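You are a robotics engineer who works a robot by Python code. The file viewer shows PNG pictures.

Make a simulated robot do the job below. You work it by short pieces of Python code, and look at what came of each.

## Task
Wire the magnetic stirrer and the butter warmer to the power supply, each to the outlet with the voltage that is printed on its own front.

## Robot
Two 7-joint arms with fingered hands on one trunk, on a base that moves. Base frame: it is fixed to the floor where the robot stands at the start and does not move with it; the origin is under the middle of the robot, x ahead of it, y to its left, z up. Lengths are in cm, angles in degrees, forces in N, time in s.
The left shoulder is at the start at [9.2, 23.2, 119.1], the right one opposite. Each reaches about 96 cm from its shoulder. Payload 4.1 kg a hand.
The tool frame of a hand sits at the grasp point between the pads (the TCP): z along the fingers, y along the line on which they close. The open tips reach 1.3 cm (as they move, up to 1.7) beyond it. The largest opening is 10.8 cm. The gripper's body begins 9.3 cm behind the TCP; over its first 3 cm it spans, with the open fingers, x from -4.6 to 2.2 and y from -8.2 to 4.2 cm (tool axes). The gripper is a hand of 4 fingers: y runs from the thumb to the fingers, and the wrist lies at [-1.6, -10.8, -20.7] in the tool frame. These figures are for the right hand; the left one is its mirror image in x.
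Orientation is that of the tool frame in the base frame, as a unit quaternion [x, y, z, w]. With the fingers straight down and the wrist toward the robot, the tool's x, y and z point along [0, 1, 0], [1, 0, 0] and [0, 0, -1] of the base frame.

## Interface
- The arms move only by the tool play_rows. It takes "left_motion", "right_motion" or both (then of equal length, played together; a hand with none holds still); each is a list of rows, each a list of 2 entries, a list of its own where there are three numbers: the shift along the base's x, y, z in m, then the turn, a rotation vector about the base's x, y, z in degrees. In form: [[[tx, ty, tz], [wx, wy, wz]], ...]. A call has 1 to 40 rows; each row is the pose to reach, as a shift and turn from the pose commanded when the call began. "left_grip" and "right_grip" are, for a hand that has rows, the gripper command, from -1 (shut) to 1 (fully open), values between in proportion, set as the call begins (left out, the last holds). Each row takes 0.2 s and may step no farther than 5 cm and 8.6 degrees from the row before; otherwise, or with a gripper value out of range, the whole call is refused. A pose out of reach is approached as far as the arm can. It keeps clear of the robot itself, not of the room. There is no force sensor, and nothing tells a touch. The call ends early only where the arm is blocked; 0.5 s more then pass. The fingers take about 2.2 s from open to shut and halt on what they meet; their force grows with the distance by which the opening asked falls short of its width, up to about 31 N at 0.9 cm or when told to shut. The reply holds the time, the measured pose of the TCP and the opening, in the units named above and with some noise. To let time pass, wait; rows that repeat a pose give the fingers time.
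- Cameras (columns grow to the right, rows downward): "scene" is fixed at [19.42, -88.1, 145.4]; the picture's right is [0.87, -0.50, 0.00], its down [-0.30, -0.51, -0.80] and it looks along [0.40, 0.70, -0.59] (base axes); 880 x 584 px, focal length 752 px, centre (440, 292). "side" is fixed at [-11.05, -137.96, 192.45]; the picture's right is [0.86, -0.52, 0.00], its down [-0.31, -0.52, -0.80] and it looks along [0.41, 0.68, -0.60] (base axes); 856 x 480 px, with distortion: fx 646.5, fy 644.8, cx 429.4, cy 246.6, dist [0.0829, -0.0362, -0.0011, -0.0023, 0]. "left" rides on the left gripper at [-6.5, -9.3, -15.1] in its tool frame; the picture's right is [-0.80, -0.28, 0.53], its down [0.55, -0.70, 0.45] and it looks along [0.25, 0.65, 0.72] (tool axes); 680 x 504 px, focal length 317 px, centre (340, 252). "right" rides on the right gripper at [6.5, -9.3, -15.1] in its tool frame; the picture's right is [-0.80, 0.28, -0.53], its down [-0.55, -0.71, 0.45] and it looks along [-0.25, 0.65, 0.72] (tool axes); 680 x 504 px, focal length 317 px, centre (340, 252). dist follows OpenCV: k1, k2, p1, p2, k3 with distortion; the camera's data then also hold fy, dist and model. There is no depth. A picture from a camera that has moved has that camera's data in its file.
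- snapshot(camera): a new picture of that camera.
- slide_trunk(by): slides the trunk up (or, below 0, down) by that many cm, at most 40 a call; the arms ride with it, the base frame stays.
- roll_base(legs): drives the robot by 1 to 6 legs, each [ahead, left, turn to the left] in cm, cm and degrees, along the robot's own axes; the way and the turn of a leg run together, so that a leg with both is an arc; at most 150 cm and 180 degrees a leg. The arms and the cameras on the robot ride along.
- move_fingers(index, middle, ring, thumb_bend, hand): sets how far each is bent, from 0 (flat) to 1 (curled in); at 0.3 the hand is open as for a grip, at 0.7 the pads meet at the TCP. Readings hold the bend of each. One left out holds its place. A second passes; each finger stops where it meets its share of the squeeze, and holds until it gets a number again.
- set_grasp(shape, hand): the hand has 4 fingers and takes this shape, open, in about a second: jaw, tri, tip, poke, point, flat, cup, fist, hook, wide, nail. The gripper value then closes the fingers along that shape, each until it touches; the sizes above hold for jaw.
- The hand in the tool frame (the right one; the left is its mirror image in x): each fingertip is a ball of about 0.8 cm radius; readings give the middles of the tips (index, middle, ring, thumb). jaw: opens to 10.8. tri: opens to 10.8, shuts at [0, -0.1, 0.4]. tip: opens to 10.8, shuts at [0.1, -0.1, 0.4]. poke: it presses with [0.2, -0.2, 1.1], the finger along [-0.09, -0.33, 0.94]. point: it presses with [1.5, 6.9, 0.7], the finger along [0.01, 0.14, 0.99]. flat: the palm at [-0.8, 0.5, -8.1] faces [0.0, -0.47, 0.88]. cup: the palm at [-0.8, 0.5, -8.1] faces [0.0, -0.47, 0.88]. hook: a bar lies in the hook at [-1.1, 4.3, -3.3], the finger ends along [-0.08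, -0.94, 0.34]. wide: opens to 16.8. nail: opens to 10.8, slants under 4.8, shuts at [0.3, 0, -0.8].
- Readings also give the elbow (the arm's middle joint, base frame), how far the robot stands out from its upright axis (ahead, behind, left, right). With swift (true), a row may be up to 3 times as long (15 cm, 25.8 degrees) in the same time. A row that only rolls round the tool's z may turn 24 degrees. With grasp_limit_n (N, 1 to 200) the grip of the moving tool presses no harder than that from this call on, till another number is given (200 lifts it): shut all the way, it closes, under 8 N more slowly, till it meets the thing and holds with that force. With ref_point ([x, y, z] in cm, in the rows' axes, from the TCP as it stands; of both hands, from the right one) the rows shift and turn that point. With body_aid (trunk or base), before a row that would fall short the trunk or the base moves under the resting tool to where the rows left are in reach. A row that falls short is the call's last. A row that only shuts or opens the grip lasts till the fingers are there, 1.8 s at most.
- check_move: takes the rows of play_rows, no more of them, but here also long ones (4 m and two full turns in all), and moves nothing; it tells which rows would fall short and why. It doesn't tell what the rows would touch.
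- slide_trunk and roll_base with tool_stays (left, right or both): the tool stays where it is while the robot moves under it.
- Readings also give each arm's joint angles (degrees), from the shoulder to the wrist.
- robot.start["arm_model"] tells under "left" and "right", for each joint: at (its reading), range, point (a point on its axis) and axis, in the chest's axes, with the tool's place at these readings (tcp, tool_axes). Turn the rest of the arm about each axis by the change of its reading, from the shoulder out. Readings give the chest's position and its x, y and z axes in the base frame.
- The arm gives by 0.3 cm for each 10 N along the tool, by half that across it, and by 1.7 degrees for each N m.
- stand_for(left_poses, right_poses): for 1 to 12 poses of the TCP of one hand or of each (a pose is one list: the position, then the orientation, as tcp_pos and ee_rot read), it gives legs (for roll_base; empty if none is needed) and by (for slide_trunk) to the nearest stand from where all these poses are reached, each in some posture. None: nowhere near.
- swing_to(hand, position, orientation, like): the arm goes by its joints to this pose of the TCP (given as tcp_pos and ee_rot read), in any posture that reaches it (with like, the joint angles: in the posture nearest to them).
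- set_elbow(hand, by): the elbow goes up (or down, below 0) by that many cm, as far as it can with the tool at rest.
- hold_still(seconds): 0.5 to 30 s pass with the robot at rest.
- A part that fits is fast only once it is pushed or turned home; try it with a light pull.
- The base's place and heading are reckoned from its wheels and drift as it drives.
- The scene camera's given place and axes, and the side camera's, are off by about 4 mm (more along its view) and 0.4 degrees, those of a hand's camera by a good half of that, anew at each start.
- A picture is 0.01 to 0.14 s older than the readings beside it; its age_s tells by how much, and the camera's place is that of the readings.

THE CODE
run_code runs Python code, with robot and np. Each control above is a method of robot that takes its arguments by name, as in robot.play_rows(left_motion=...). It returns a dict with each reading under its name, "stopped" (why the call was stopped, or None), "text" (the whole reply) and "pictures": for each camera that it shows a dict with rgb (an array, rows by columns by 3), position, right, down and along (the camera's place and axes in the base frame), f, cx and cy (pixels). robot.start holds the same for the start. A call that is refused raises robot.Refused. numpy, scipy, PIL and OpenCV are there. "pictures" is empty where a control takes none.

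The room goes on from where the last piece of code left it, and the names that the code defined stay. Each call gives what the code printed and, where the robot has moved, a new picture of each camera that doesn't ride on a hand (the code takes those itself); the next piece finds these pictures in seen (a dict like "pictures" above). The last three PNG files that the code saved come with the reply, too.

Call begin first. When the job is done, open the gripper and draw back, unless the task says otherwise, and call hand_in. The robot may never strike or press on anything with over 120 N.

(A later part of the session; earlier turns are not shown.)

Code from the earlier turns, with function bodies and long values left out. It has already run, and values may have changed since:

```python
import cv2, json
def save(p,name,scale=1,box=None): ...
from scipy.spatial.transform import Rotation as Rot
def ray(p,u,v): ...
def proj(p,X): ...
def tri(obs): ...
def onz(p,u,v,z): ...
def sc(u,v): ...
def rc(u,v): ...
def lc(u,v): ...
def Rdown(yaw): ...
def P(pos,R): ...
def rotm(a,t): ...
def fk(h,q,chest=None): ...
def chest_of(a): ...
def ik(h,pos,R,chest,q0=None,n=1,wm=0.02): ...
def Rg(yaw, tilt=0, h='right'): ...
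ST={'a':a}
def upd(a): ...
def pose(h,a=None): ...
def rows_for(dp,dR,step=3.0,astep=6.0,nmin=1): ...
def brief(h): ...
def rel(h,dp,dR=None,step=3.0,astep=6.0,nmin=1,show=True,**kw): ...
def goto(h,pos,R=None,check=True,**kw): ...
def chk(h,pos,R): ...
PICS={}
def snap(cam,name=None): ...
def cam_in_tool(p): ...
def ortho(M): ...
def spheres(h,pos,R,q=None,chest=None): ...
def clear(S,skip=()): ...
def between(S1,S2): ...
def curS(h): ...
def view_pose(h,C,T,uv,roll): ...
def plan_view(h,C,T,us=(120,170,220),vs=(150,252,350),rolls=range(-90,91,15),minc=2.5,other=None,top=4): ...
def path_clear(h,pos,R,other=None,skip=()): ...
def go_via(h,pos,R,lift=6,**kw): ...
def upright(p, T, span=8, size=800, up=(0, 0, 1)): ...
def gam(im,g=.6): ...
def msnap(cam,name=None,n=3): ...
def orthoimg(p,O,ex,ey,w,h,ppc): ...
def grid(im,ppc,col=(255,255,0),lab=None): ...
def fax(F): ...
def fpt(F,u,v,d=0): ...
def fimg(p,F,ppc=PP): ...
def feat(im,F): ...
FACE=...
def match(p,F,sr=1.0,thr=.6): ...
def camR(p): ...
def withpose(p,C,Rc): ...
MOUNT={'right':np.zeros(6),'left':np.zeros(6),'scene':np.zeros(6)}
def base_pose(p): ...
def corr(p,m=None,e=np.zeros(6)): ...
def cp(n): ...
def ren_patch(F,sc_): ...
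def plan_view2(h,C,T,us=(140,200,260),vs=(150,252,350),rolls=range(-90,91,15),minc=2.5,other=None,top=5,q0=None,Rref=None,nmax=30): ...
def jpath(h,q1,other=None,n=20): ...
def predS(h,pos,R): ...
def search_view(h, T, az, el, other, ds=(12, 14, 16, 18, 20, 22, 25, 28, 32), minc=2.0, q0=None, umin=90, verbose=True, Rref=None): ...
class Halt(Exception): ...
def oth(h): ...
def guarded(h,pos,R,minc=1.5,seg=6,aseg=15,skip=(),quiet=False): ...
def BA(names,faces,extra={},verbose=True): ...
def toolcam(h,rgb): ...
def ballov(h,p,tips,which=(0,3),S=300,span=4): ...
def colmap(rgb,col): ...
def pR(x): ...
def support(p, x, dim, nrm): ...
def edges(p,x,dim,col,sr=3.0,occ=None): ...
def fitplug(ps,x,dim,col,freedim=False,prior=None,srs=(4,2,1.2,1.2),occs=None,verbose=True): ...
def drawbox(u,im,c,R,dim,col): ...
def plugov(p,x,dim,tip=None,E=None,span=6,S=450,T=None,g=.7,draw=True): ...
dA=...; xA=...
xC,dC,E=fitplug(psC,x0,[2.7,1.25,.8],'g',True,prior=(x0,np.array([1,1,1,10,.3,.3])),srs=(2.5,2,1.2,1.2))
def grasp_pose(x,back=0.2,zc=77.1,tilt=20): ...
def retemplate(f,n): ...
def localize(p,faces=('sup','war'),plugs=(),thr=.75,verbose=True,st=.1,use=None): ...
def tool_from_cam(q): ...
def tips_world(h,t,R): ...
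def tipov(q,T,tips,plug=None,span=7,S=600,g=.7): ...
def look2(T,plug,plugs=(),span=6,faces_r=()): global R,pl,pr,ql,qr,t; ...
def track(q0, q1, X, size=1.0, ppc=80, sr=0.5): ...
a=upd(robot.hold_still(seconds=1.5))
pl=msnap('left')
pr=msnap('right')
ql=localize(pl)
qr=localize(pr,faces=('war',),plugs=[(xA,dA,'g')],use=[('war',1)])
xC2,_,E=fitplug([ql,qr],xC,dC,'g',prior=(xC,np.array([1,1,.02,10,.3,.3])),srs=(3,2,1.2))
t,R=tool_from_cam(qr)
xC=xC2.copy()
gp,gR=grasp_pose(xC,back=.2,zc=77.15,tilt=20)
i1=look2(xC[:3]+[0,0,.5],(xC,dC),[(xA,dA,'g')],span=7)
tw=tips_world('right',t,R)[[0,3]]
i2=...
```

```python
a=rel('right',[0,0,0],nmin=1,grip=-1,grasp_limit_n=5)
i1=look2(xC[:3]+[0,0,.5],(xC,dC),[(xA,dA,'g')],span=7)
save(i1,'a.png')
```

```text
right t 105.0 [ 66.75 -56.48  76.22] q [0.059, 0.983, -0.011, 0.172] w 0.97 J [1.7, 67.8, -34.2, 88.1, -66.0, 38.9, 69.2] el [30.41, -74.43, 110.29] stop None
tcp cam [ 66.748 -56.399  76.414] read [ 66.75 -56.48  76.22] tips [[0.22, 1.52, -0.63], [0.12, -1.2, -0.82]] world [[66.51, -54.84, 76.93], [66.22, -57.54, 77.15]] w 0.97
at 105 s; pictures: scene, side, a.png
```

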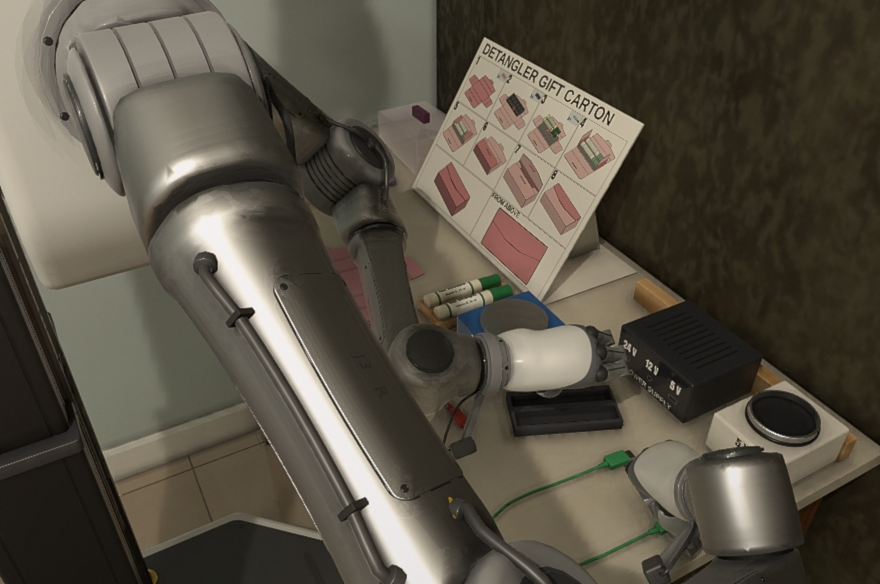

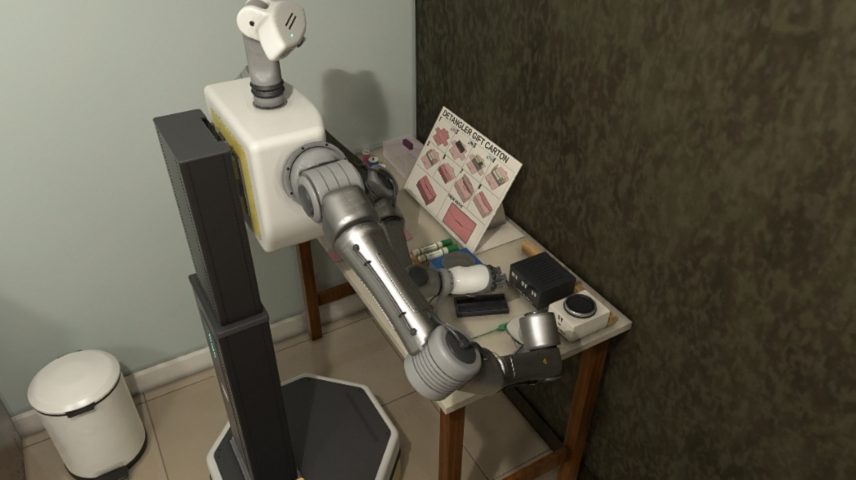

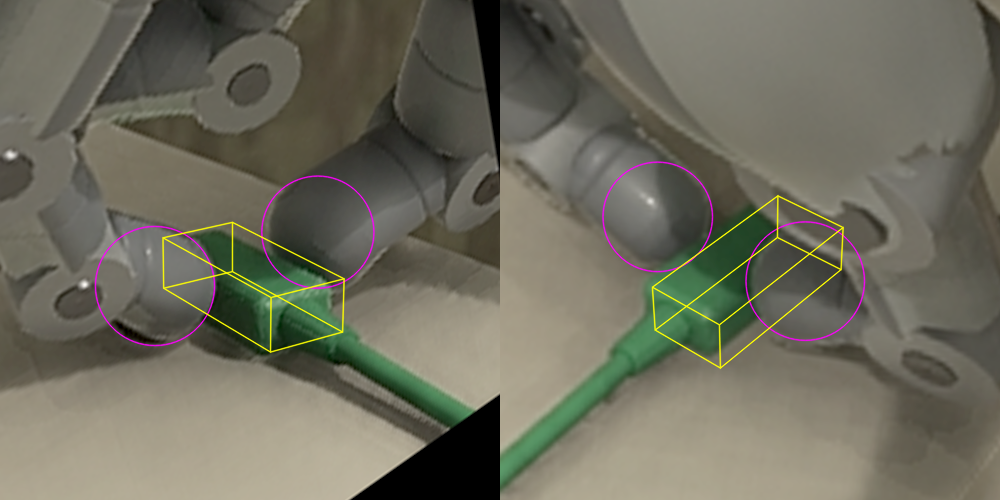

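```python
rel('right',[0,0,2.4],step=.8)
x1=xC.copy();x1[2]+=2.2;x1[1]+=.2
i1=look2(x1[:3]+[0,0,.2],(x1,dC),[(xA,dA,'g')],span=7)
upd(robot.hold_still(seconds=3))
i2=look2(x1[:3]+[0,0,.2],(x1,dC),[(xA,dA,'g')],span=7)
save(np.vstack([i1,i2]),'a.png')
```

```text
right t 106.0 [ 66.67 -56.56  78.44] q [0.058, 0.983, -0.012, 0.172] w 0.93 J [1.7, 70.5, -33.6, 90.8, -65.6, 39.2, 71.3] el [30.43, -74.81, 111.94] stop None
tcp cam [ 66.713 -56.532  78.533] read [ 66.67 -56.56  78.44] tips [[0.25, 1.35, -0.78], [0.2, -1.16, -0.91]] world [[66.37, -55.13, 79.18], [66.09, -57.63, 79.32]] w 0.93
tcp cam [ 66.74  -56.53   78.512] read [ 66.69 -56.56  78.41] tips [[0.25, 1.35, -0.78], [0.2, -1.16, -0.91]] world [[66.4, -55.13, 79.16], [66.11, -57.62, 79.3]] w 0.93
at 109 s; pictures: scene, side, a.png
```

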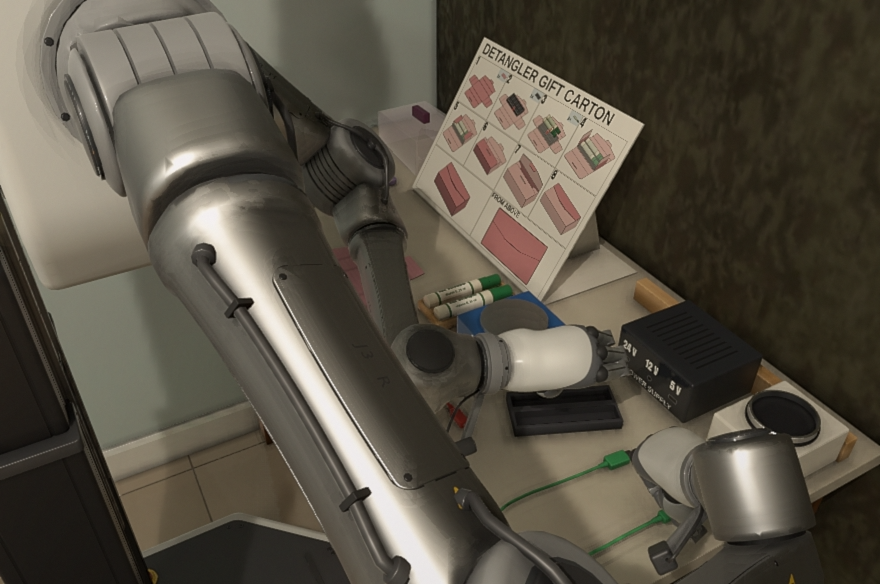

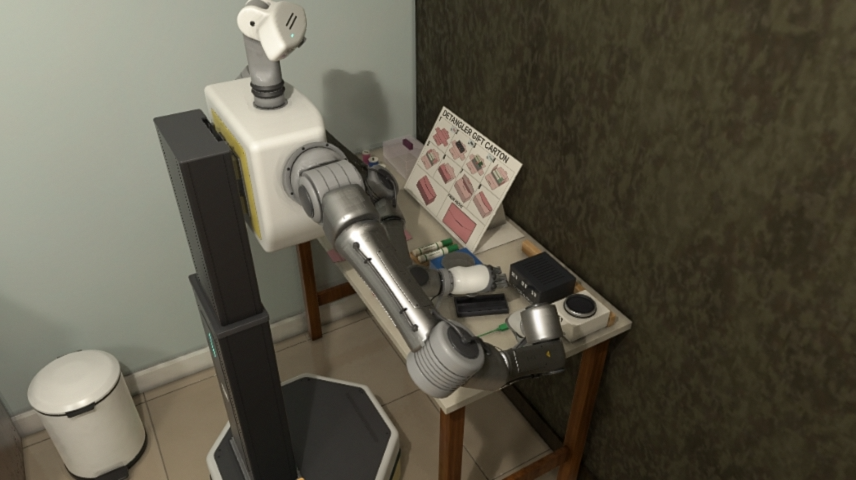

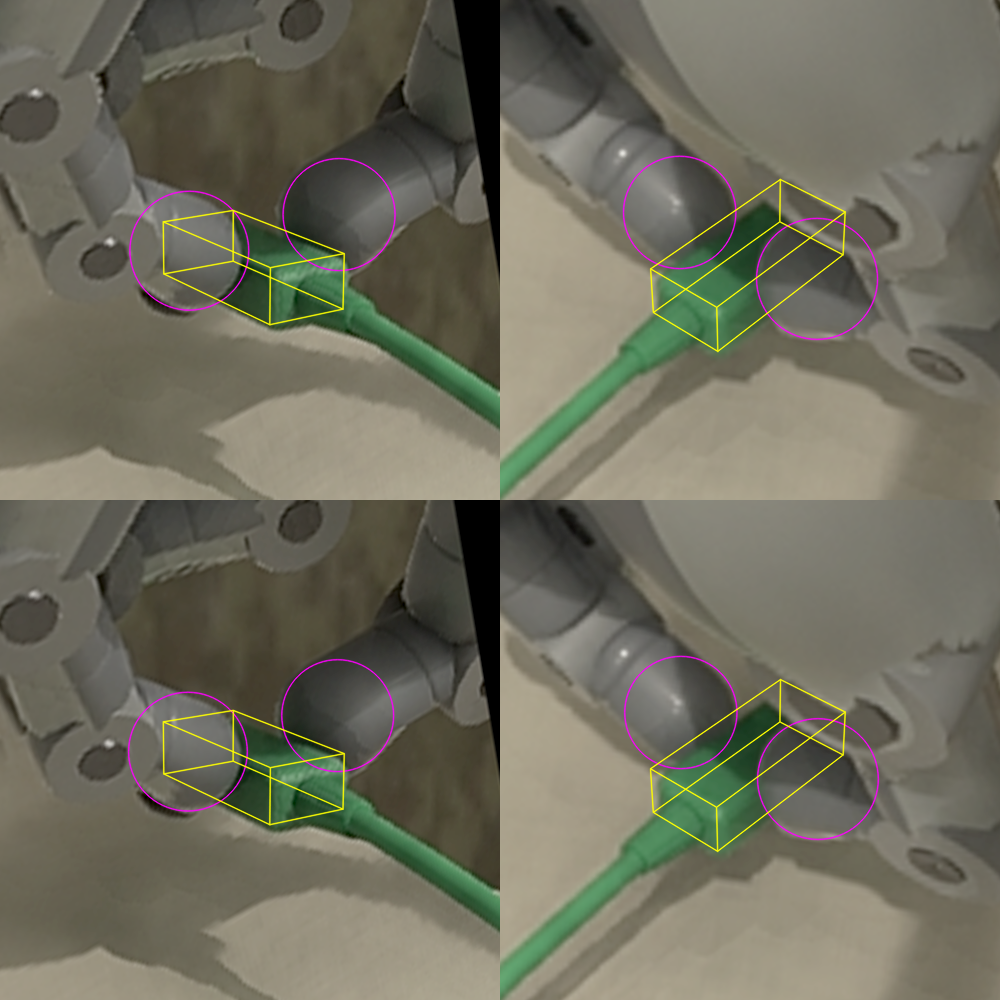

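```python
xh=np.array([66.45,-56.4,78.7,-6.3,0,0])
F=FACE['war'];tipC=[.7,.83,.25]
tgt=fpt(F,0,0,-(dC[0]/2+.7+1.5))
dR=Rot.from_euler('z',F['yaw']-xh[3],degrees=True)
def move_plug(x,tgt,dR,**kw):
    # move so the plug centre x[:3] goes to tgt, turning by dR about it
    tc=pose('right')[0]
    return rel('right',np.array(tgt)-x[:3],dR,ref_point=(x[:3]-tc).tolist(),**kw)
print(predS('right',t+tgt-xh[:3],dR*R).shape,between(predS('right',t+tgt-xh[:3],dR*R),curS('left')))
move_plug(xh,tgt,dR,step=1.0)
xh=np.r_[tgt,F['yaw'],0,0]
i1=look2(xh[:3]+[1,0,0],(xh,dC),[],span=8,faces_r=('war',))
save(i1,'a.png');save(np.hstack([pl['rgb'],pr['rgb']]),'b.png')
p_,R_=pose('right');RS=np.vstack([curS('right'),predS('right',p_+[2.3,0,0],R_)])
VV={}
for az,el in [(50,15),(60,20),(70,15),(70,25),(80,15),(80,25)]:
    VV[az,el]=search_view('left',F['O']-[.7,0,0],az,el,RS,ds=(17,20,23,26,30),umin=110)
```

```text
(27, 4) (np.float64(4.2), (np.int64(7), np.int64(3)))
right t 111.3 [ 75.14 -54.48  78.77] q [0.015, 0.985, -0.005, 0.17] w 0.92 J [17.3, 63.5, -39.4, 78.3, -67.4, 48.3, 70.5] el [38.27, -72.01, 109.32] stop None
tcp cam [ 75.129 -54.451  78.796] read [ 75.14 -54.48  78.77] tips [[0.3, 1.41, -0.75], [0.2, -1.16, -0.91]] world [[74.63, -53.02, 79.4], [74.6, -55.59, 79.59]] w 0.92
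az 50 el 15 d 26 (440, 90) 15 ang 37 pos [ 79.6 -40.4  88.4] clear 2.3 ('stirrer', 18) 2.2 margin 20 [ 43.  -3. -82.  69. -47. -55.  31.] el [53.  0. 98.]
az 60 el 20 d 20 (540, 90) 0 ang 30 pos [ 85.9 -44.9  88. ] clear 2.1 ('stirrer', 25) 2.1 margin 18 [ 52.  -5. -82.  51. -57. -36.  67.] el [ 56.  -2. 102.]
az 70 el 15 d 20 (540, 90) 0 ang 38 pos [ 87.1 -45.7  87.6] clear 2.0 ('supply', 2) 2.3 margin 20 [ 56.  -3. -83.  43. -86. -28. 102.] el [ 58.  -2. 105.]
az 70 el 25 d 20 (570, 90) 0 ang 39 pos [ 87.6 -47.1  89.2] clear 4.0 ('supply', 2) 3.2 margin 19 [ 57.  -4. -79.  45. -71. -21.  82.] el [ 58.  -3. 105.]
az 80 el 15 d 30 (490, 252) 45 ang 103 pos [ 73.1 -44.4  90.2] clear 2.1 ('stirrer', 18) 2.7 margin 32 [  80.    9. -112.   67. -116.  -32.  102.] el [ 66.   2. 118.]
az 80 el 25 d 20 (570, 90) 0 ang 48 pos [ 88.7 -49.   89.2] clear 3.4 ('supply', 17) 3.5 margin 18 [ 71.  -5. -94.  35. -98. -20. 132.] el [ 62.  -5. 112.]
at 111 s; pictures: scene, side, a.png, b.png
```

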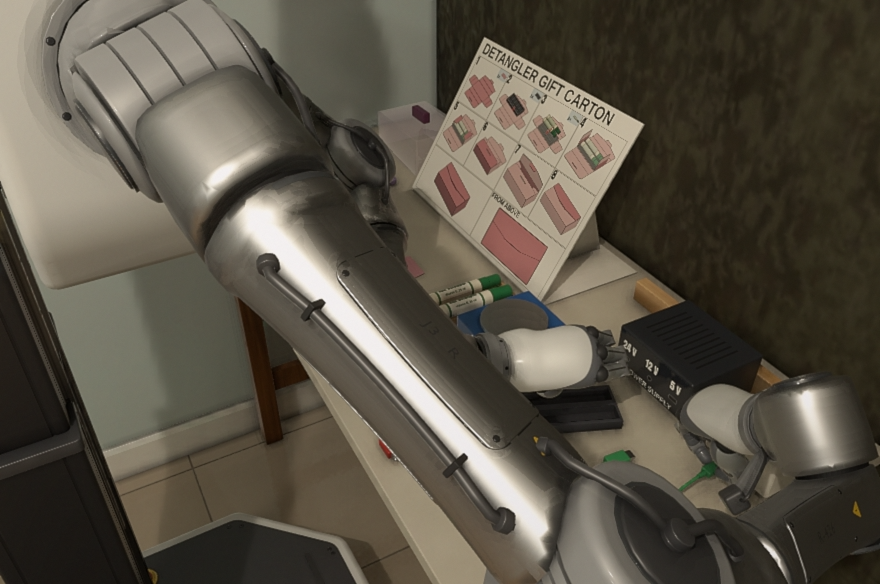

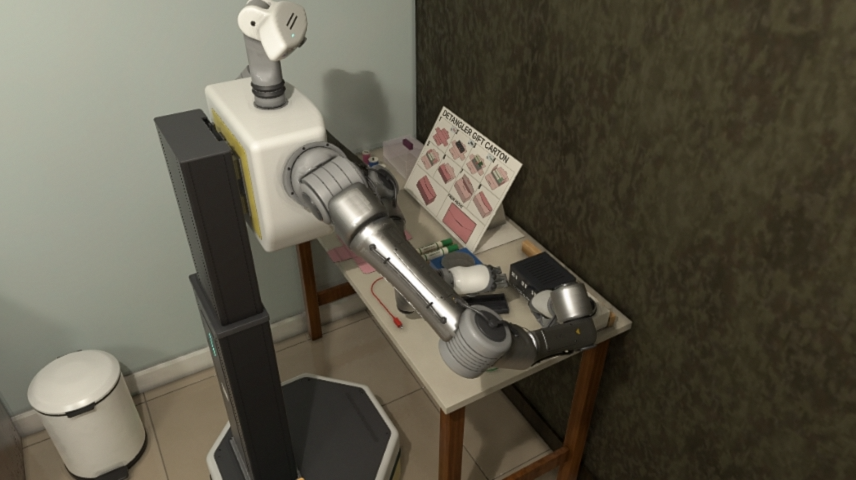

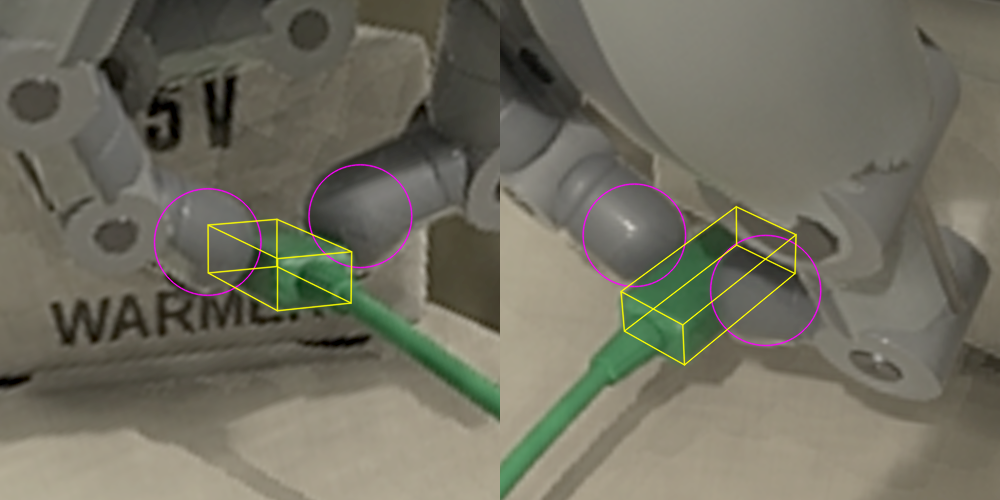

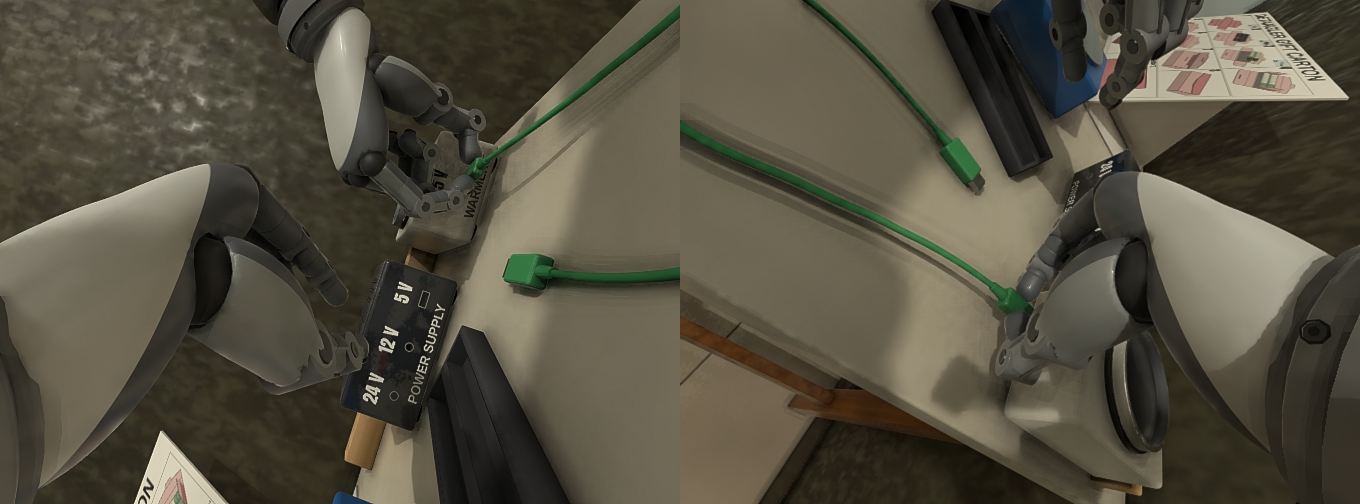

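```python
q_rear=ql;qr_pre=qr
v=VV[70,25];pL,RL=pose('left')
def slerp(Ra,Rb,t): return Rot.from_rotvec((Rb*Ra.inv()).as_rotvec()*t)*Ra
way=[(np.array([74,-37,90.]),slerp(RL,v[1],.3)),(np.array([86,-41,91.]),slerp(RL,v[1],.9)),(v[0],v[1])]
def waycheck(h,way,other):
    p0,R0_=pose(h);q=ST['a'][h+'_joint angles'];ch=chest_of(ST['a'])
    for p1,R1 in way:
        w=(99,);b=99;mm=99
        for tt in np.linspace(0,1,7)[1:]:
            pp=p0+(p1-p0)*tt;RR=slerp(R0_,R1,tt);o=ik(h,pp,RR,ch,q0=q)
            if not o: print('no ik',pp);continue
            q=o[0][1];mm=min(mm,o[0][0]);S=spheres(h,pp,RR,q);c=clear(S)
            if c[0]<w[0]: w=c
            b=min(b,between(S,other)[0])
        print(p1.round(1),w,b,'margin',round(mm));p0,R0_=p1,R1
waycheck('left',way,curS('right'))
```

```text
[ 74. -37.  90.] (np.float64(4.9), 'tray', 2) 4.8 margin 13
[ 86. -41.  91.] (np.float64(4.2), 'stirrer', 18) 7.2 margin 25
[ 87.6 -47.1  89.2] (np.float64(4.0), 'stirrer', 18) 4.4 margin 19
at 111 s; pictures: none, as the robot has not moved
```

```python
for w in way: guarded('left',*w)
pl=msnap('left');pr=msnap('right')
ql=localize(pl)
save(pl,'b.png',1.5)
save(np.hstack([plugov(ql,xh,dC,tipC,span=7,S=700,T=xh[:3]+[1.8,0,0],draw=d) for d in(False,True)]),'a.png')
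```

```text
left t 113.1 [ 74.02 -36.95  90.12] q [0.82, 0.316, 0.458, 0.135] w 2.16 J [56.4, 4.4, -101.6, 88.1, -33.3, -80.4, 67.3] el [59.23, 3.18, 104.18] stop None
  min clearance 5.8 now (np.float64(6.3), 'stirrer', 2) 8.3
left t 115.9 [ 85.96 -41.01  90.89] q [0.848, 0.126, 0.481, 0.18] w 2.16 J [69.2, 8.0, -104.1, 68.4, -43.2, -43.9, 82.5] el [63.96, 3.32, 111.36] stop None
  min clearance 4.1 now (np.float64(4.1), 'stirrer', 18) 7.5
left t 118.2 [ 87.68 -47.02  89.11] q [0.852, 0.09, 0.481, 0.185] w 2.16 J [69.4, -2.4, -103.5, 48.6, -52.0, -33.1, 92.6] el [62.01, -3.16, 110.61] stop None
  min clearance 3.9 now (np.float64(3.9), 'supply', 2) 4.5
left e [ 0.037 -0.12   0.017 -0.001  0.014 -0.029] [('sup', 2, 0.98, 0.0), ('war', 0, 0.86, 0.4), ('war', 1, 0.96, 0.7), ('war', 2, 0.96, 0.2), ('war', 3, 0.83, 0.5)] []
at 118 s; pictures: scene, side, b.png, a.png
```

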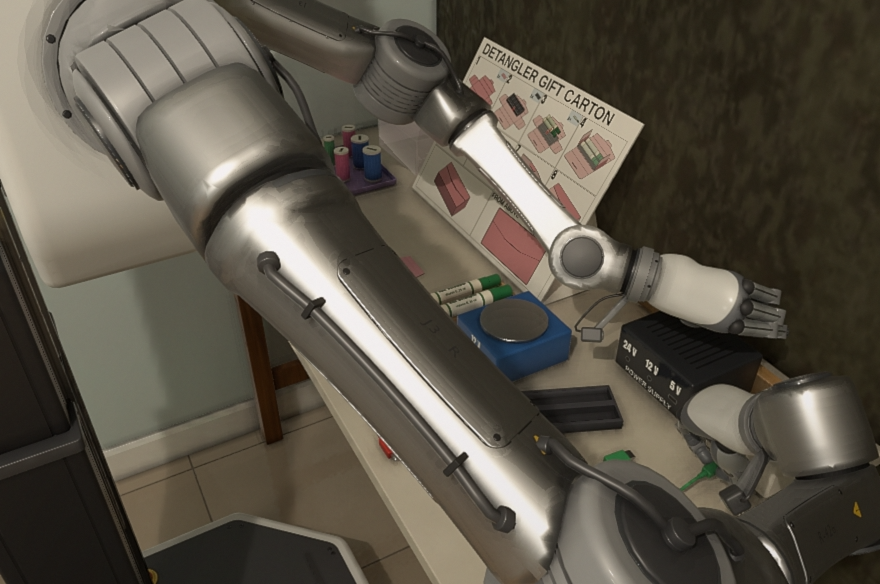

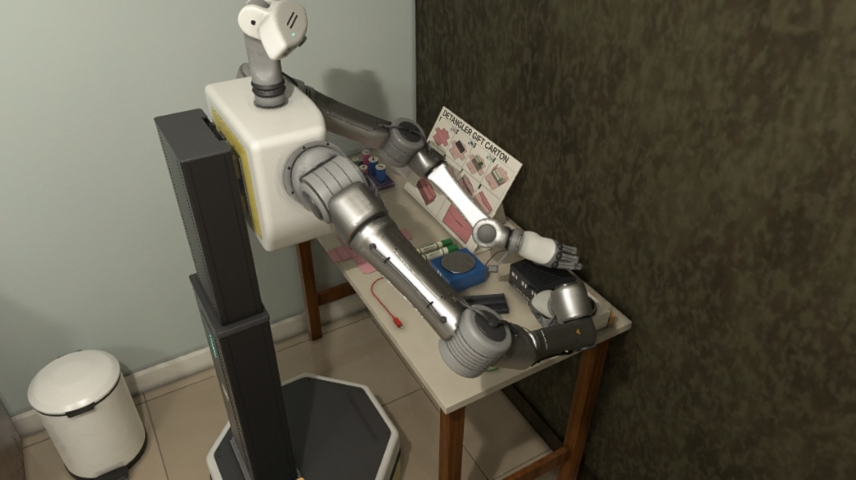

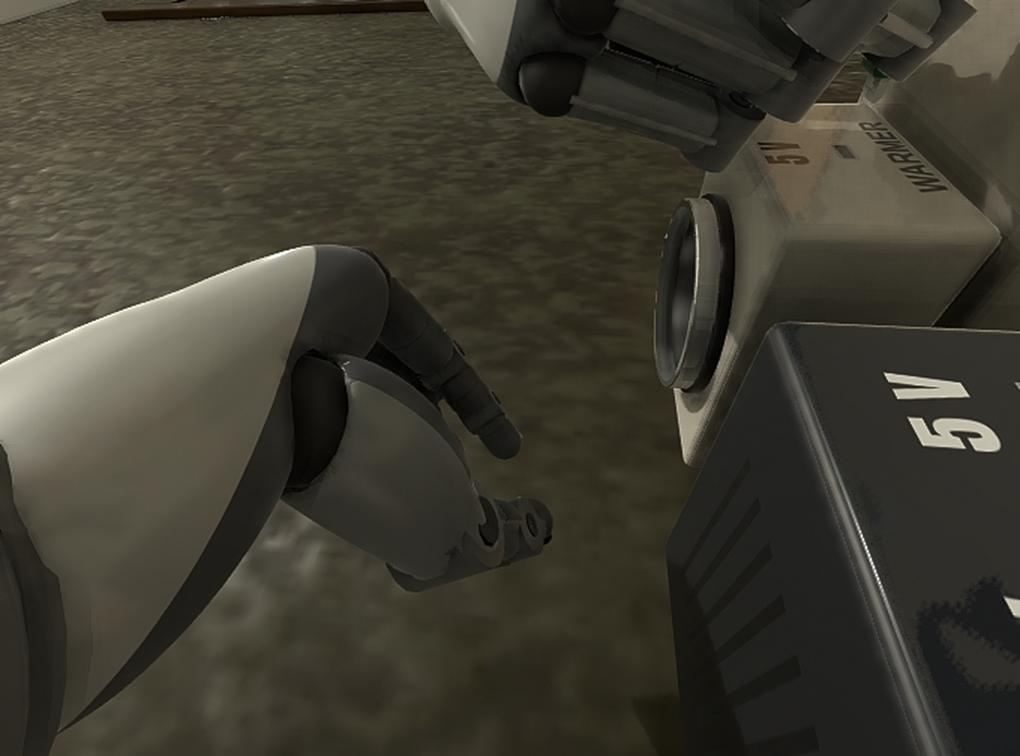

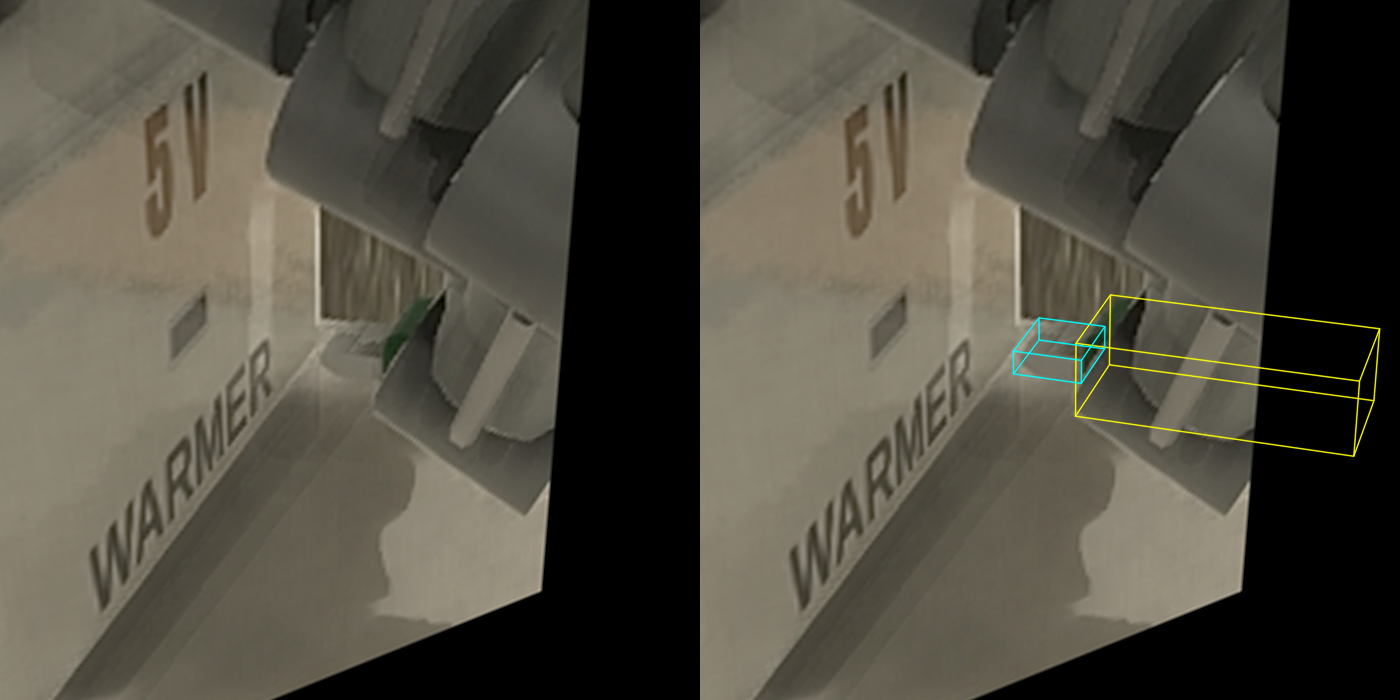

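```python
q_side=ql
def enh(im,lo=1,hi=99):
    a_,b_=np.percentile(im[im.sum(2)>0],[lo,hi]);return np.clip((im.astype(np.float32)-a_)/(b_-a_)*255,0,255).astype(np.uint8)
def zoom(q,T,span,S=450,x=None,dim=None,tip=None,E=None):
    u=upright(q,T,span,S);im=enh(gam(u['rgb'],.7)).copy()
    if x is not None:
        R_=pR(x);drawbox(u,im,x[:3],R_,dim,(255,255,0))
        if tip is not None: drawbox(u,im,x[:3]+R_[:,0]*(dim[0]+tip[0])/2,R_,tip,(0,255,255))
    if E is not None:
        for e in E:
            o,d=ray(q,e[0],e[1]);c=proj(u,o+d*10);cv2.circle(im,(int(c[0]),int(c[1])),1,(255,0,255),-1)
    return im
save(np.vstack([np.hstack([zoom(q,xh[:3]+[dx,0,0],4,450,*ar) for q,dx in((q_rear,-.5),(qr_pre,-.5),(q_side,1.8))]) for ar in((),(xh,dC,tipC))]),'a.png')
p_,R_=pose('right');RS=predS('right',p_+[-8,0,0],R_)
VV={}
for az,el in [(100,15),(110,20),(120,15),(120,30),(135,25)]:
    VV[az,el]=search_view('left',xh[:3]+[-7,0,0],az,el,RS,ds=(12,14,17,20,23),umin=110)
```

```text
az 100 el 15 none
az 110 el 20 d 20 (540, 90) 15 ang 47 pos [ 77.9 -54.6  90.6] clear 2.2 ('supply', 18) 2.3 margin 10 [  79.  -13. -115.   27. -125.  -48.  162.] el [ 60. -11. 115.]
az 120 el 15 none
az 120 el 30 none
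az 135 el 25 none
at 118 s; pictures: a.png
```

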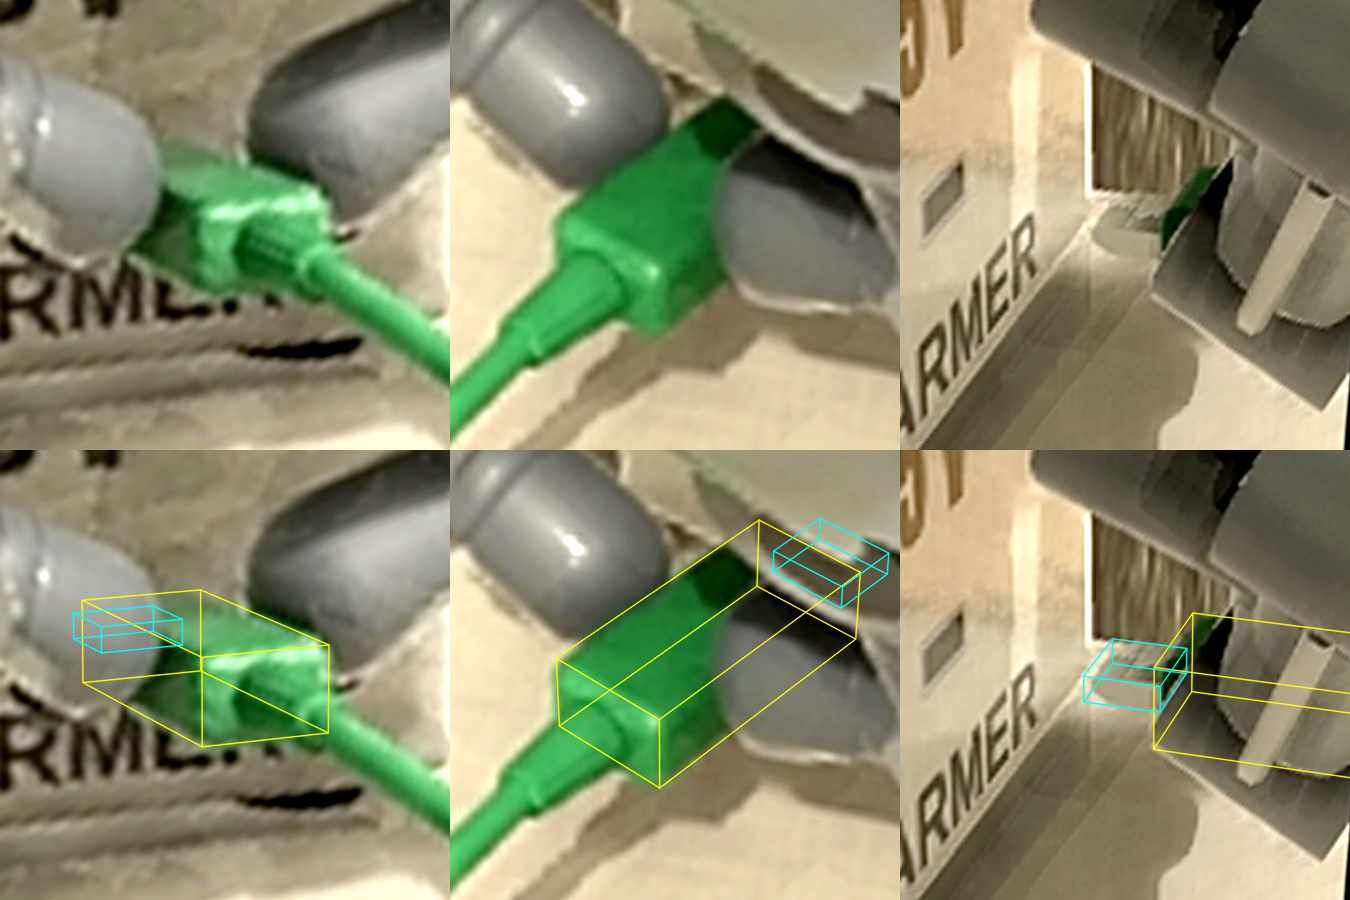

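```python
def occ_fingers(q,t,R,pad=.12):
    tp=np.array(ST['a']['right_fingertips'])[[0,3]];C=[]
    for k,sg in((0,1),(1,-1)):
        for s_ in np.linspace(0,1,6):
            C.append(np.r_[tp[k]+s_*np.array([0,sg*2.0,-.7]),.8+pad+.35*s_])
    C=np.array(C);W=t+R.apply(C[:,:3]);U=proj(q,W);rad=C[:,3]*q['f']/((W-q['position'])@q['along'])
    return lambda pt:bool((np.linalg.norm(U-pt,axis=1)<rad).any())
qr_pre=localize(qr_pre['raw'],faces=('sup',),plugs=[(xA,dA,'g')],use=[('sup',3)],thr=.6)
t,R=tool_from_cam(qr_pre);print(t)
qs=[q_rear,qr_pre,q_side]
xf,_,E=fitplug(qs,xh,dC,'g',prior=(xh,np.array([.2,.2,.2,3,3,5])),srs=(2,1.2,1.2),occs=[occ_fingers(q,t,R) for q in qs])
print('tip',xf[:3]+pR(xf)[:,0]*(dC[0]/2+.7),'slot',F['O'])
save(np.vstack([np.hstack([zoom(q,xh[:3]+[dx,0,0],4,450,*ar,E=e) for (q,dx),e in zip(((q_rear,-.5),(qr_pre,-.5),(q_side,1.8)),E)]) for ar in((),(xf,dC,tipC))]),'a.png')
```

```text
right e [ 0.026  0.095  0.028 -0.001  0.015 -0.025] [('sup', 3, 0.62, 0.3)] [107]
[ 75.155 -54.361  78.82 ]
x [ 74.881 -54.196  78.91    0.761  -0.268  -1.181] dim [2.73  1.209 0.787] n [25, 31, 1] rms 0.13 sd [0.02 0.03 0.03 1.13 1.19 1.85]
tip [ 76.946 -54.168  78.92 ] slot [ 78.49  -54.396  78.9  ]
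at 118 s; pictures: a.png
```

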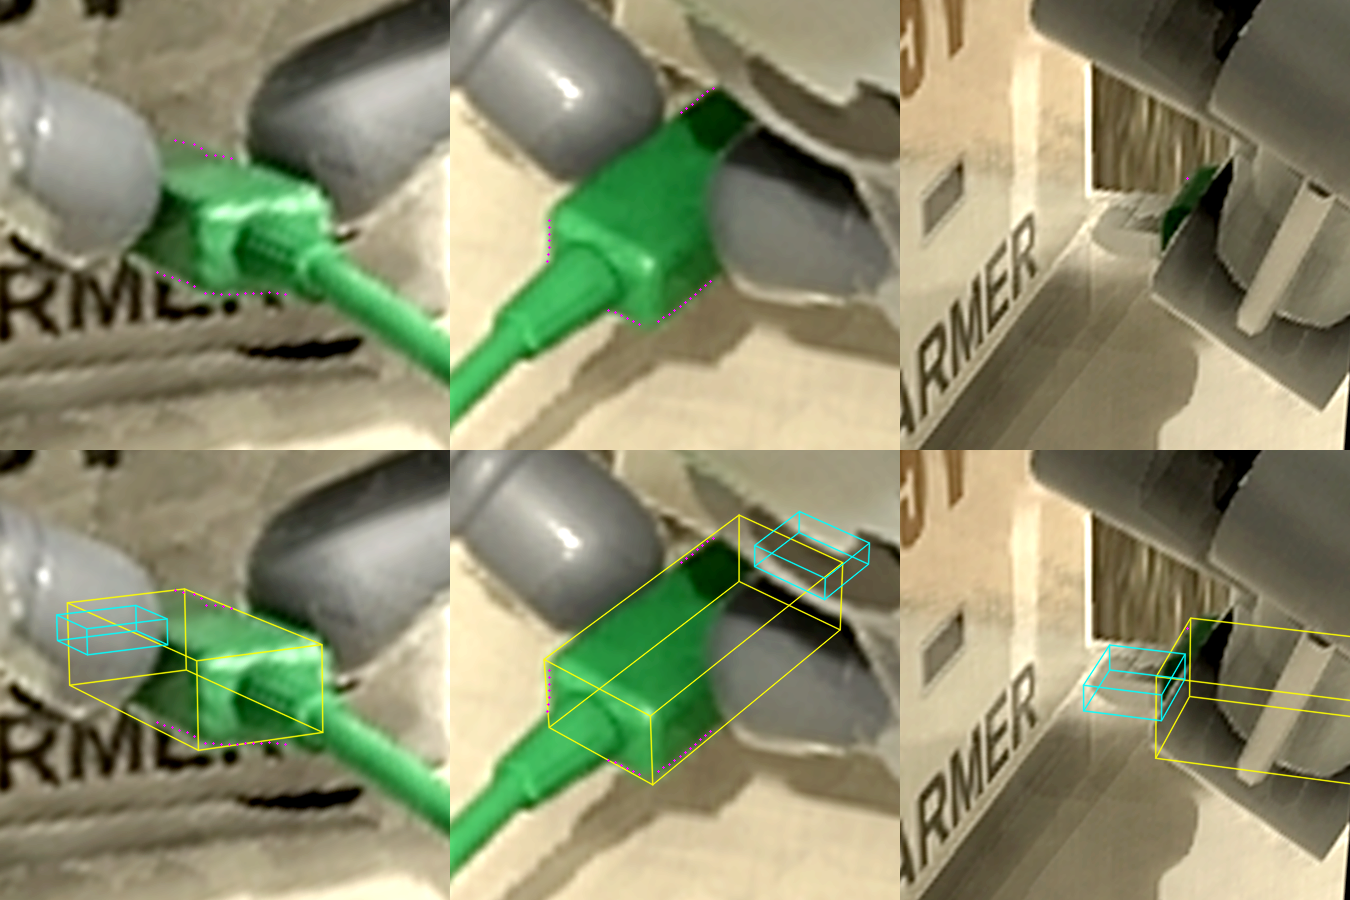

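```python
RS=curS('right');VV={}
for az,el in [(0,30),(8,30),(8,38),(15,32),(15,40)]:
    VV[az,el]=search_view('left',xh[:3]+[1.5,0,0],az,el,RS,ds=(17,20,23,26,30,34),umin=110)
```

```text
az 0 el 30 none
az 8 el 30 none
az 8 el 38 none
az 15 el 32 none
az 15 el 40 d 34 (490, 252) -30 ang 52 pos [ 68.6 -44.9  93.7] clear 12.9 ('supply', 0) 4.8 margin 10 [ 57. -13. -86.  84.  -8. -94.  65.] el [ 56.  -8. 105.]
at 118 s; pictures: none, as the robot has not moved
```

```python
def chest_at(x,y,hd,z=126.5): return np.array([x+.4,y-.4,z]),rotm([0,0,1],np.radians(hd))
a0=ST['a'];RS=curS('right')
def with_chest(ch):
    a=dict(a0);a['chest position']=ch[0].tolist();a['chest axes']=ch[1].T.tolist();return a
try:
  for b in [(20,-23,0),(20,-22,-15),(17,-24,-20),(15,-28,-15)]:
    ch=chest_at(*b);ST['a']=with_chest(ch);print('BASE',b)
    rr=[]
    for pos,R_ in [([77.3,-54.4,79],Rg(89,20)),([77.3,-43.6,79],Rg(89,20)),([67.6,-46.5,76.5],Rg(84,20)),([59.5,-25,79],Rg(90,20)),([54,-32,76.5],Rg(10,20)),([45,-32,76.5],Rg(10,20))]:
        o=ik('right',np.array(pos),R_,ch,q0=a0['right_joint angles']);rr.append((round(o[0][0]),round(o[0][2][2])) if o else None)
    print(rr)
    for az,el in [(5,33),(70,22)]:
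        search_view('left',xh[:3]+[1.5,0,0],az,el,RS,ds=(17,20,23,26,30),umin=110)
finally: ST['a']=a0
for uv in [(238,514),(335,537),(366,575),(143,558)]: print([onz(seen['scene'],*uv,z).round(1) for z in(20,30)])
```

```text
BASE (20, -23, 0)
[(64, 110), (58, 110), (44, 109), (24, 91), None, None]
az 5 el 33 none
az 70 el 22 d 17 (570, 90) 0 ang 3 pos [ 87.  -49.2  87.9] clear 2.5 ('supply', 2) 2.2 margin 27 [ 52.   4. -78.  54. -80. -23.  88.] el [ 58.  -4. 103.]
BASE (20, -22, -15)
[(65, 108), (62, 108), (54, 107), (30, 93), None, None]
az 5 el 33 d 20 (570, 252) -45 ang 70 pos [ 75.9 -44.   85.7] clear 2.8 ('supply', 0) 2.4 margin 14 [ 24.  -9. -58.  70. -60. -86.  72.] el [ 46. -14.  93.]
az 70 el 22 d 20 (570, 90) 0 ang 3 pos [ 86.1 -46.6  89. ] clear 2.4 ('stirrer', 25) 3.8 margin 46 [ 41.  23. -71.  77. -62. -31.  64.] el [ 62.   1. 100.]
BASE (17, -24, -20)
[(53, 108), (50, 107), (62, 106), (34, 95), None, None]
az 5 el 33 d 20 (570, 90) -30 ang 84 pos [ 71.9 -39.8  83.8] clear 3.2 ('supply', 3) 3.5 margin 10 [ 19. -13. -42.  73. -60. -97.  56.] el [ 41. -19.  92.]
az 70 el 22 d 20 (570, 90) 0 ang 3 pos [ 86.1 -46.6  89. ] clear 2.7 ('stirrer', 25) 3.8 margin 54 [ 40.  31. -69.  79. -63. -31.  69.] el [ 62.   0. 102.]
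BASE (15, -28, -15)
[(57, 108), (51, 108), (62, 106), (30, 95), None, None]
az 5 el 33 d 20 (570, 90) -30 ang 84 pos [ 71.9 -39.8  83.8] clear 3.2 ('supply', 3) 3.5 margin 12 [ 20. -11. -44.  75. -57. -94.  54.] el [ 39. -20.  92.]
az 70 el 22 d 17 (570, 90) 0 ang 3 pos [ 87.  -49.2  87.9] clear 2.5 ('supply', 2) 2.2 margin 49 [ 44.  26. -70.  68. -76. -24.  84.] el [ 59.  -4. 103.]
[array([31.6, 14.5, 20. ]), array([30.6,  6.3, 30. ])]
[array([46.3, -0.2, 20. ]), array([44.2, -7.2, 30. ])]
[array([ 48. , -10.7,  20. ]), array([ 45.7, -16.9,  30. ])]
[array([12.9, 13.6, 20. ]), array([13.4,  5.5, 30. ])]
at 118 s; pictures: none, as the robot has not moved
```

```python
rel('right',[-1.5,0,0],step=.5);xh[0]-=1.5
guarded('left',pose('left')[0]+[-3,4,4],pose('left')[1])
a=upd(robot.roll_base(legs=[[-1.0,-7,0],[0,0,-15]],tool_stays='both'));print(a['text'])
print(clear(curS('left')),clear(curS('right')))
```

```text
right t 119.1 [ 73.73 -54.44  78.63] q [0.014, 0.985, -0.006, 0.17] w 0.92 J [15.0, 64.6, -38.9, 80.7, -67.3, 47.0, 70.4] el [36.95, -72.68, 110.04] stop None
left t 121.0 [ 84.47 -43.09  93.32] q [0.852, 0.089, 0.481, 0.184] w 2.16 J [70.5, 8.0, -101.9, 71.4, -41.3, -41.3, 77.1] el [64.16, 3.08, 112.81] stop None
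  min clearance 5.2 now (np.float64(6.7), 'stirrer', 18) 8.3
time_s: 125.5
left_tcp_pos: [84.6, -42.93, 93.09]
left_ee_rot: [0.852, 0.092, 0.481, 0.184]
left_width: 2.16
left_shape: tip
left_bend: [0.62, 0.93, 0.95, 0.62]
left_fingertips: [[0.0, 1.86, 0.39], [0.86, -0.34, -5.12], [2.64, -0.83, -5.98], [0.08, -1.85, 0.26]]
left_joint angles: [65.0, 35.3, -102.5, 93.2, -43.4, -51.8, 76.3]
left_elbow: [69.95, 1.95, 114.88]
right_tcp_pos: [73.71, -54.36, 78.62]
right_ee_rot: [0.013, 0.985, -0.001, 0.17]
right_width: 0.92
right_shape: nail
right_bend: [0.72, 0.97, 0.99, 0.29]
right_fingertips: [[0.3, 1.41, -0.75], [-0.91, -0.48, -5.75], [-2.77, -0.63, -6.59], [0.2, -1.16, -0.91]]
right_joint angles: [36.3, 44.5, -51.3, 73.8, -81.0, 51.7, 80.5]
right_elbow: [36.79, -75.61, 105.72]
trunk travel left (down, up): [-77.2, 16.8]
robot x, y, heading: [19.07, -22.53, -15.0]
stands out: [70.4, 28.9, 45.0, 54.7]
chest position: [19.66, -22.7, 126.64]
chest axes: [[0.9662, -0.2579, -0.0044], [0.2579, 0.9662, 0.0007], [0.0041, -0.0018, 1.0]]
(np.float64(6.5), 'stirrer', 18) (np.float64(1.1), 'table', 1)
at 126 s; pictures: scene, side
```

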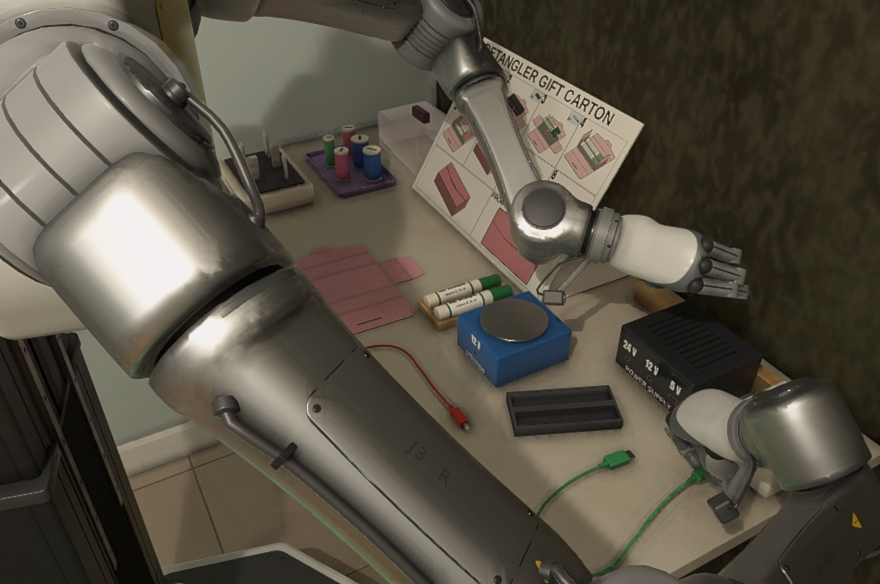

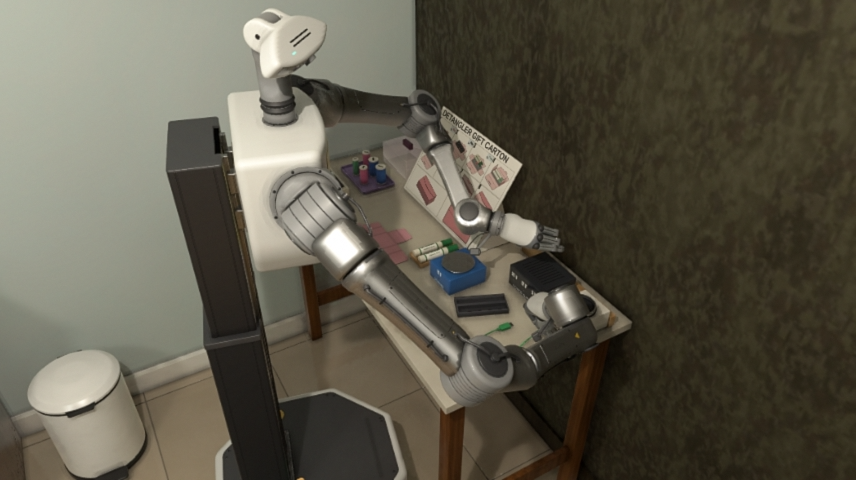

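```python
ODO={0:np.zeros(3),1:np.zeros(3)};CUR=[1]
for p_ in list(PICS.values())+[q_rear['raw'],qr_pre['raw'],q_side['raw']]: p_.setdefault('odo',0)
def corr(p,m=None,e=np.zeros(6),odo=None):
    m=MOUNT[p['cam']] if m is None else m
    C,Rc=base_pose(p)
    C=C+Rc@m[:3];Rc=Rc@Rot.from_rotvec(m[3:],degrees=True).as_matrix()
    if p['cam'] in('left','right'):
        o=ODO[p.setdefault('odo',CUR[0])] if odo is None else odo;Ro=rotm([0,0,1],np.radians(o[2]));c0=np.array([70,-45,0.])
        C=Ro@(C-c0)+c0+[o[0],o[1],0];Rc=Ro@Rc
    C=C+e[:3];Rc=Rot.from_rotvec(e[3:],degrees=True).as_matrix()@Rc
    q=withpose(p,C,Rc);q.pop('tcp',None);q['raw']=p;return q
p_,R_=pose('right');RS=np.vstack([curS('right'),predS('right',p_+[3.8,0,0],R_)]);VV={}
for az,el in [(3,33),(8,33),(8,38)]:
    VV[az,el]=search_view('left',F['O']-[1.5,0,0],az,el,RS,ds=(20,23,26,30),umin=120)
```

```text
az 3 el 33 d 23 (560, 252) -60 ang 85 pos [ 72.2 -43.3  84.8] clear 3.8 ('tray', 2) 3.3 margin 11 [ 19. -12. -56.  72. -63. -90.  84.] el [ 42. -15.  92.]
az 8 el 33 d 20 (560, 252) -45 ang 67 pos [ 77.  -44.3  85.4] clear 2.0 ('supply', 1) 2.0 margin 17 [ 26.  -6. -59.  72. -55. -83.  72.] el [ 47. -13.  93.]
az 8 el 38 d 20 (560, 170) -30 ang 70 pos [ 76.5 -42.4  85.6] clear 2.1 ('supply', 0) 2.3 margin 14 [ 29.  -9. -55.  72. -47. -92.  55.] el [ 48. -16.  94.]
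at 126 s; pictures: none, as the robot has not moved
```

```python
v=VV[3,33];v_rear=v;pL,RL=pose('left')
way=[(np.array([76,-40,92.]),slerp(RL,v[1],.6)),(v[0]+[0,0,1.5],v[1])]
waycheck('left',way,curS('right'))
for w in way: guarded('left',*w)
pl=msnap('left','L5');pr=msnap('right')
ql=localize(pl,st=.4)
save(pl,'b.png',1.5)
save(np.hstack([zoom(ql,xh[:3]+[1.5,0,0],7,700,*ar) for ar in((),(xh,dC,tipC))]),'a.png')
```

```text
[ 76. -40.  92.] (np.float64(6.2), 'stirrer', 25) 8.2 margin 28
[ 72.2 -43.3  86.3] (np.float64(5.2), 'supply', 0) 3.2 margin 11
left t 129.9 [ 75.79 -40.02  92.06] q [0.758, 0.508, 0.368, 0.181] w 2.16 J [46.1, 18.5, -88.1, 99.6, -35.3, -98.2, 79.3] el [61.48, -3.94, 101.12] stop None
  min clearance 6.8 now (np.float64(7.5), 'supply', 1) 8.3
left t 132.8 [ 72.43 -43.2   86.16] q [0.611, 0.733, 0.254, 0.159] w 2.16 J [37.4, -0.6, -77.5, 80.0, -33.8, -110.3, 96.8] el [53.41, -13.11, 96.02] stop None
  min clearance 3.2 now (np.float64(4.9), 'supply', 0) 3.2
left e [ 0.031 -0.118  0.054 -0.088 -0.003  0.045] [('sup', 1, 0.77, 0.1), ('sup', 2, 0.98, 0.0), ('sup', 3, 0.87, 0.1), ('sup', 4, 0.93, 0.1), ('sup', 5, 0.87, 0.1), ('sup', 6, 0.84, 0.0), ('war', 2, 0.94, 0.1), ('war', 3, 0.81, 0.2)] []
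at 133 s; pictures: scene, side, b.png, a.png
```

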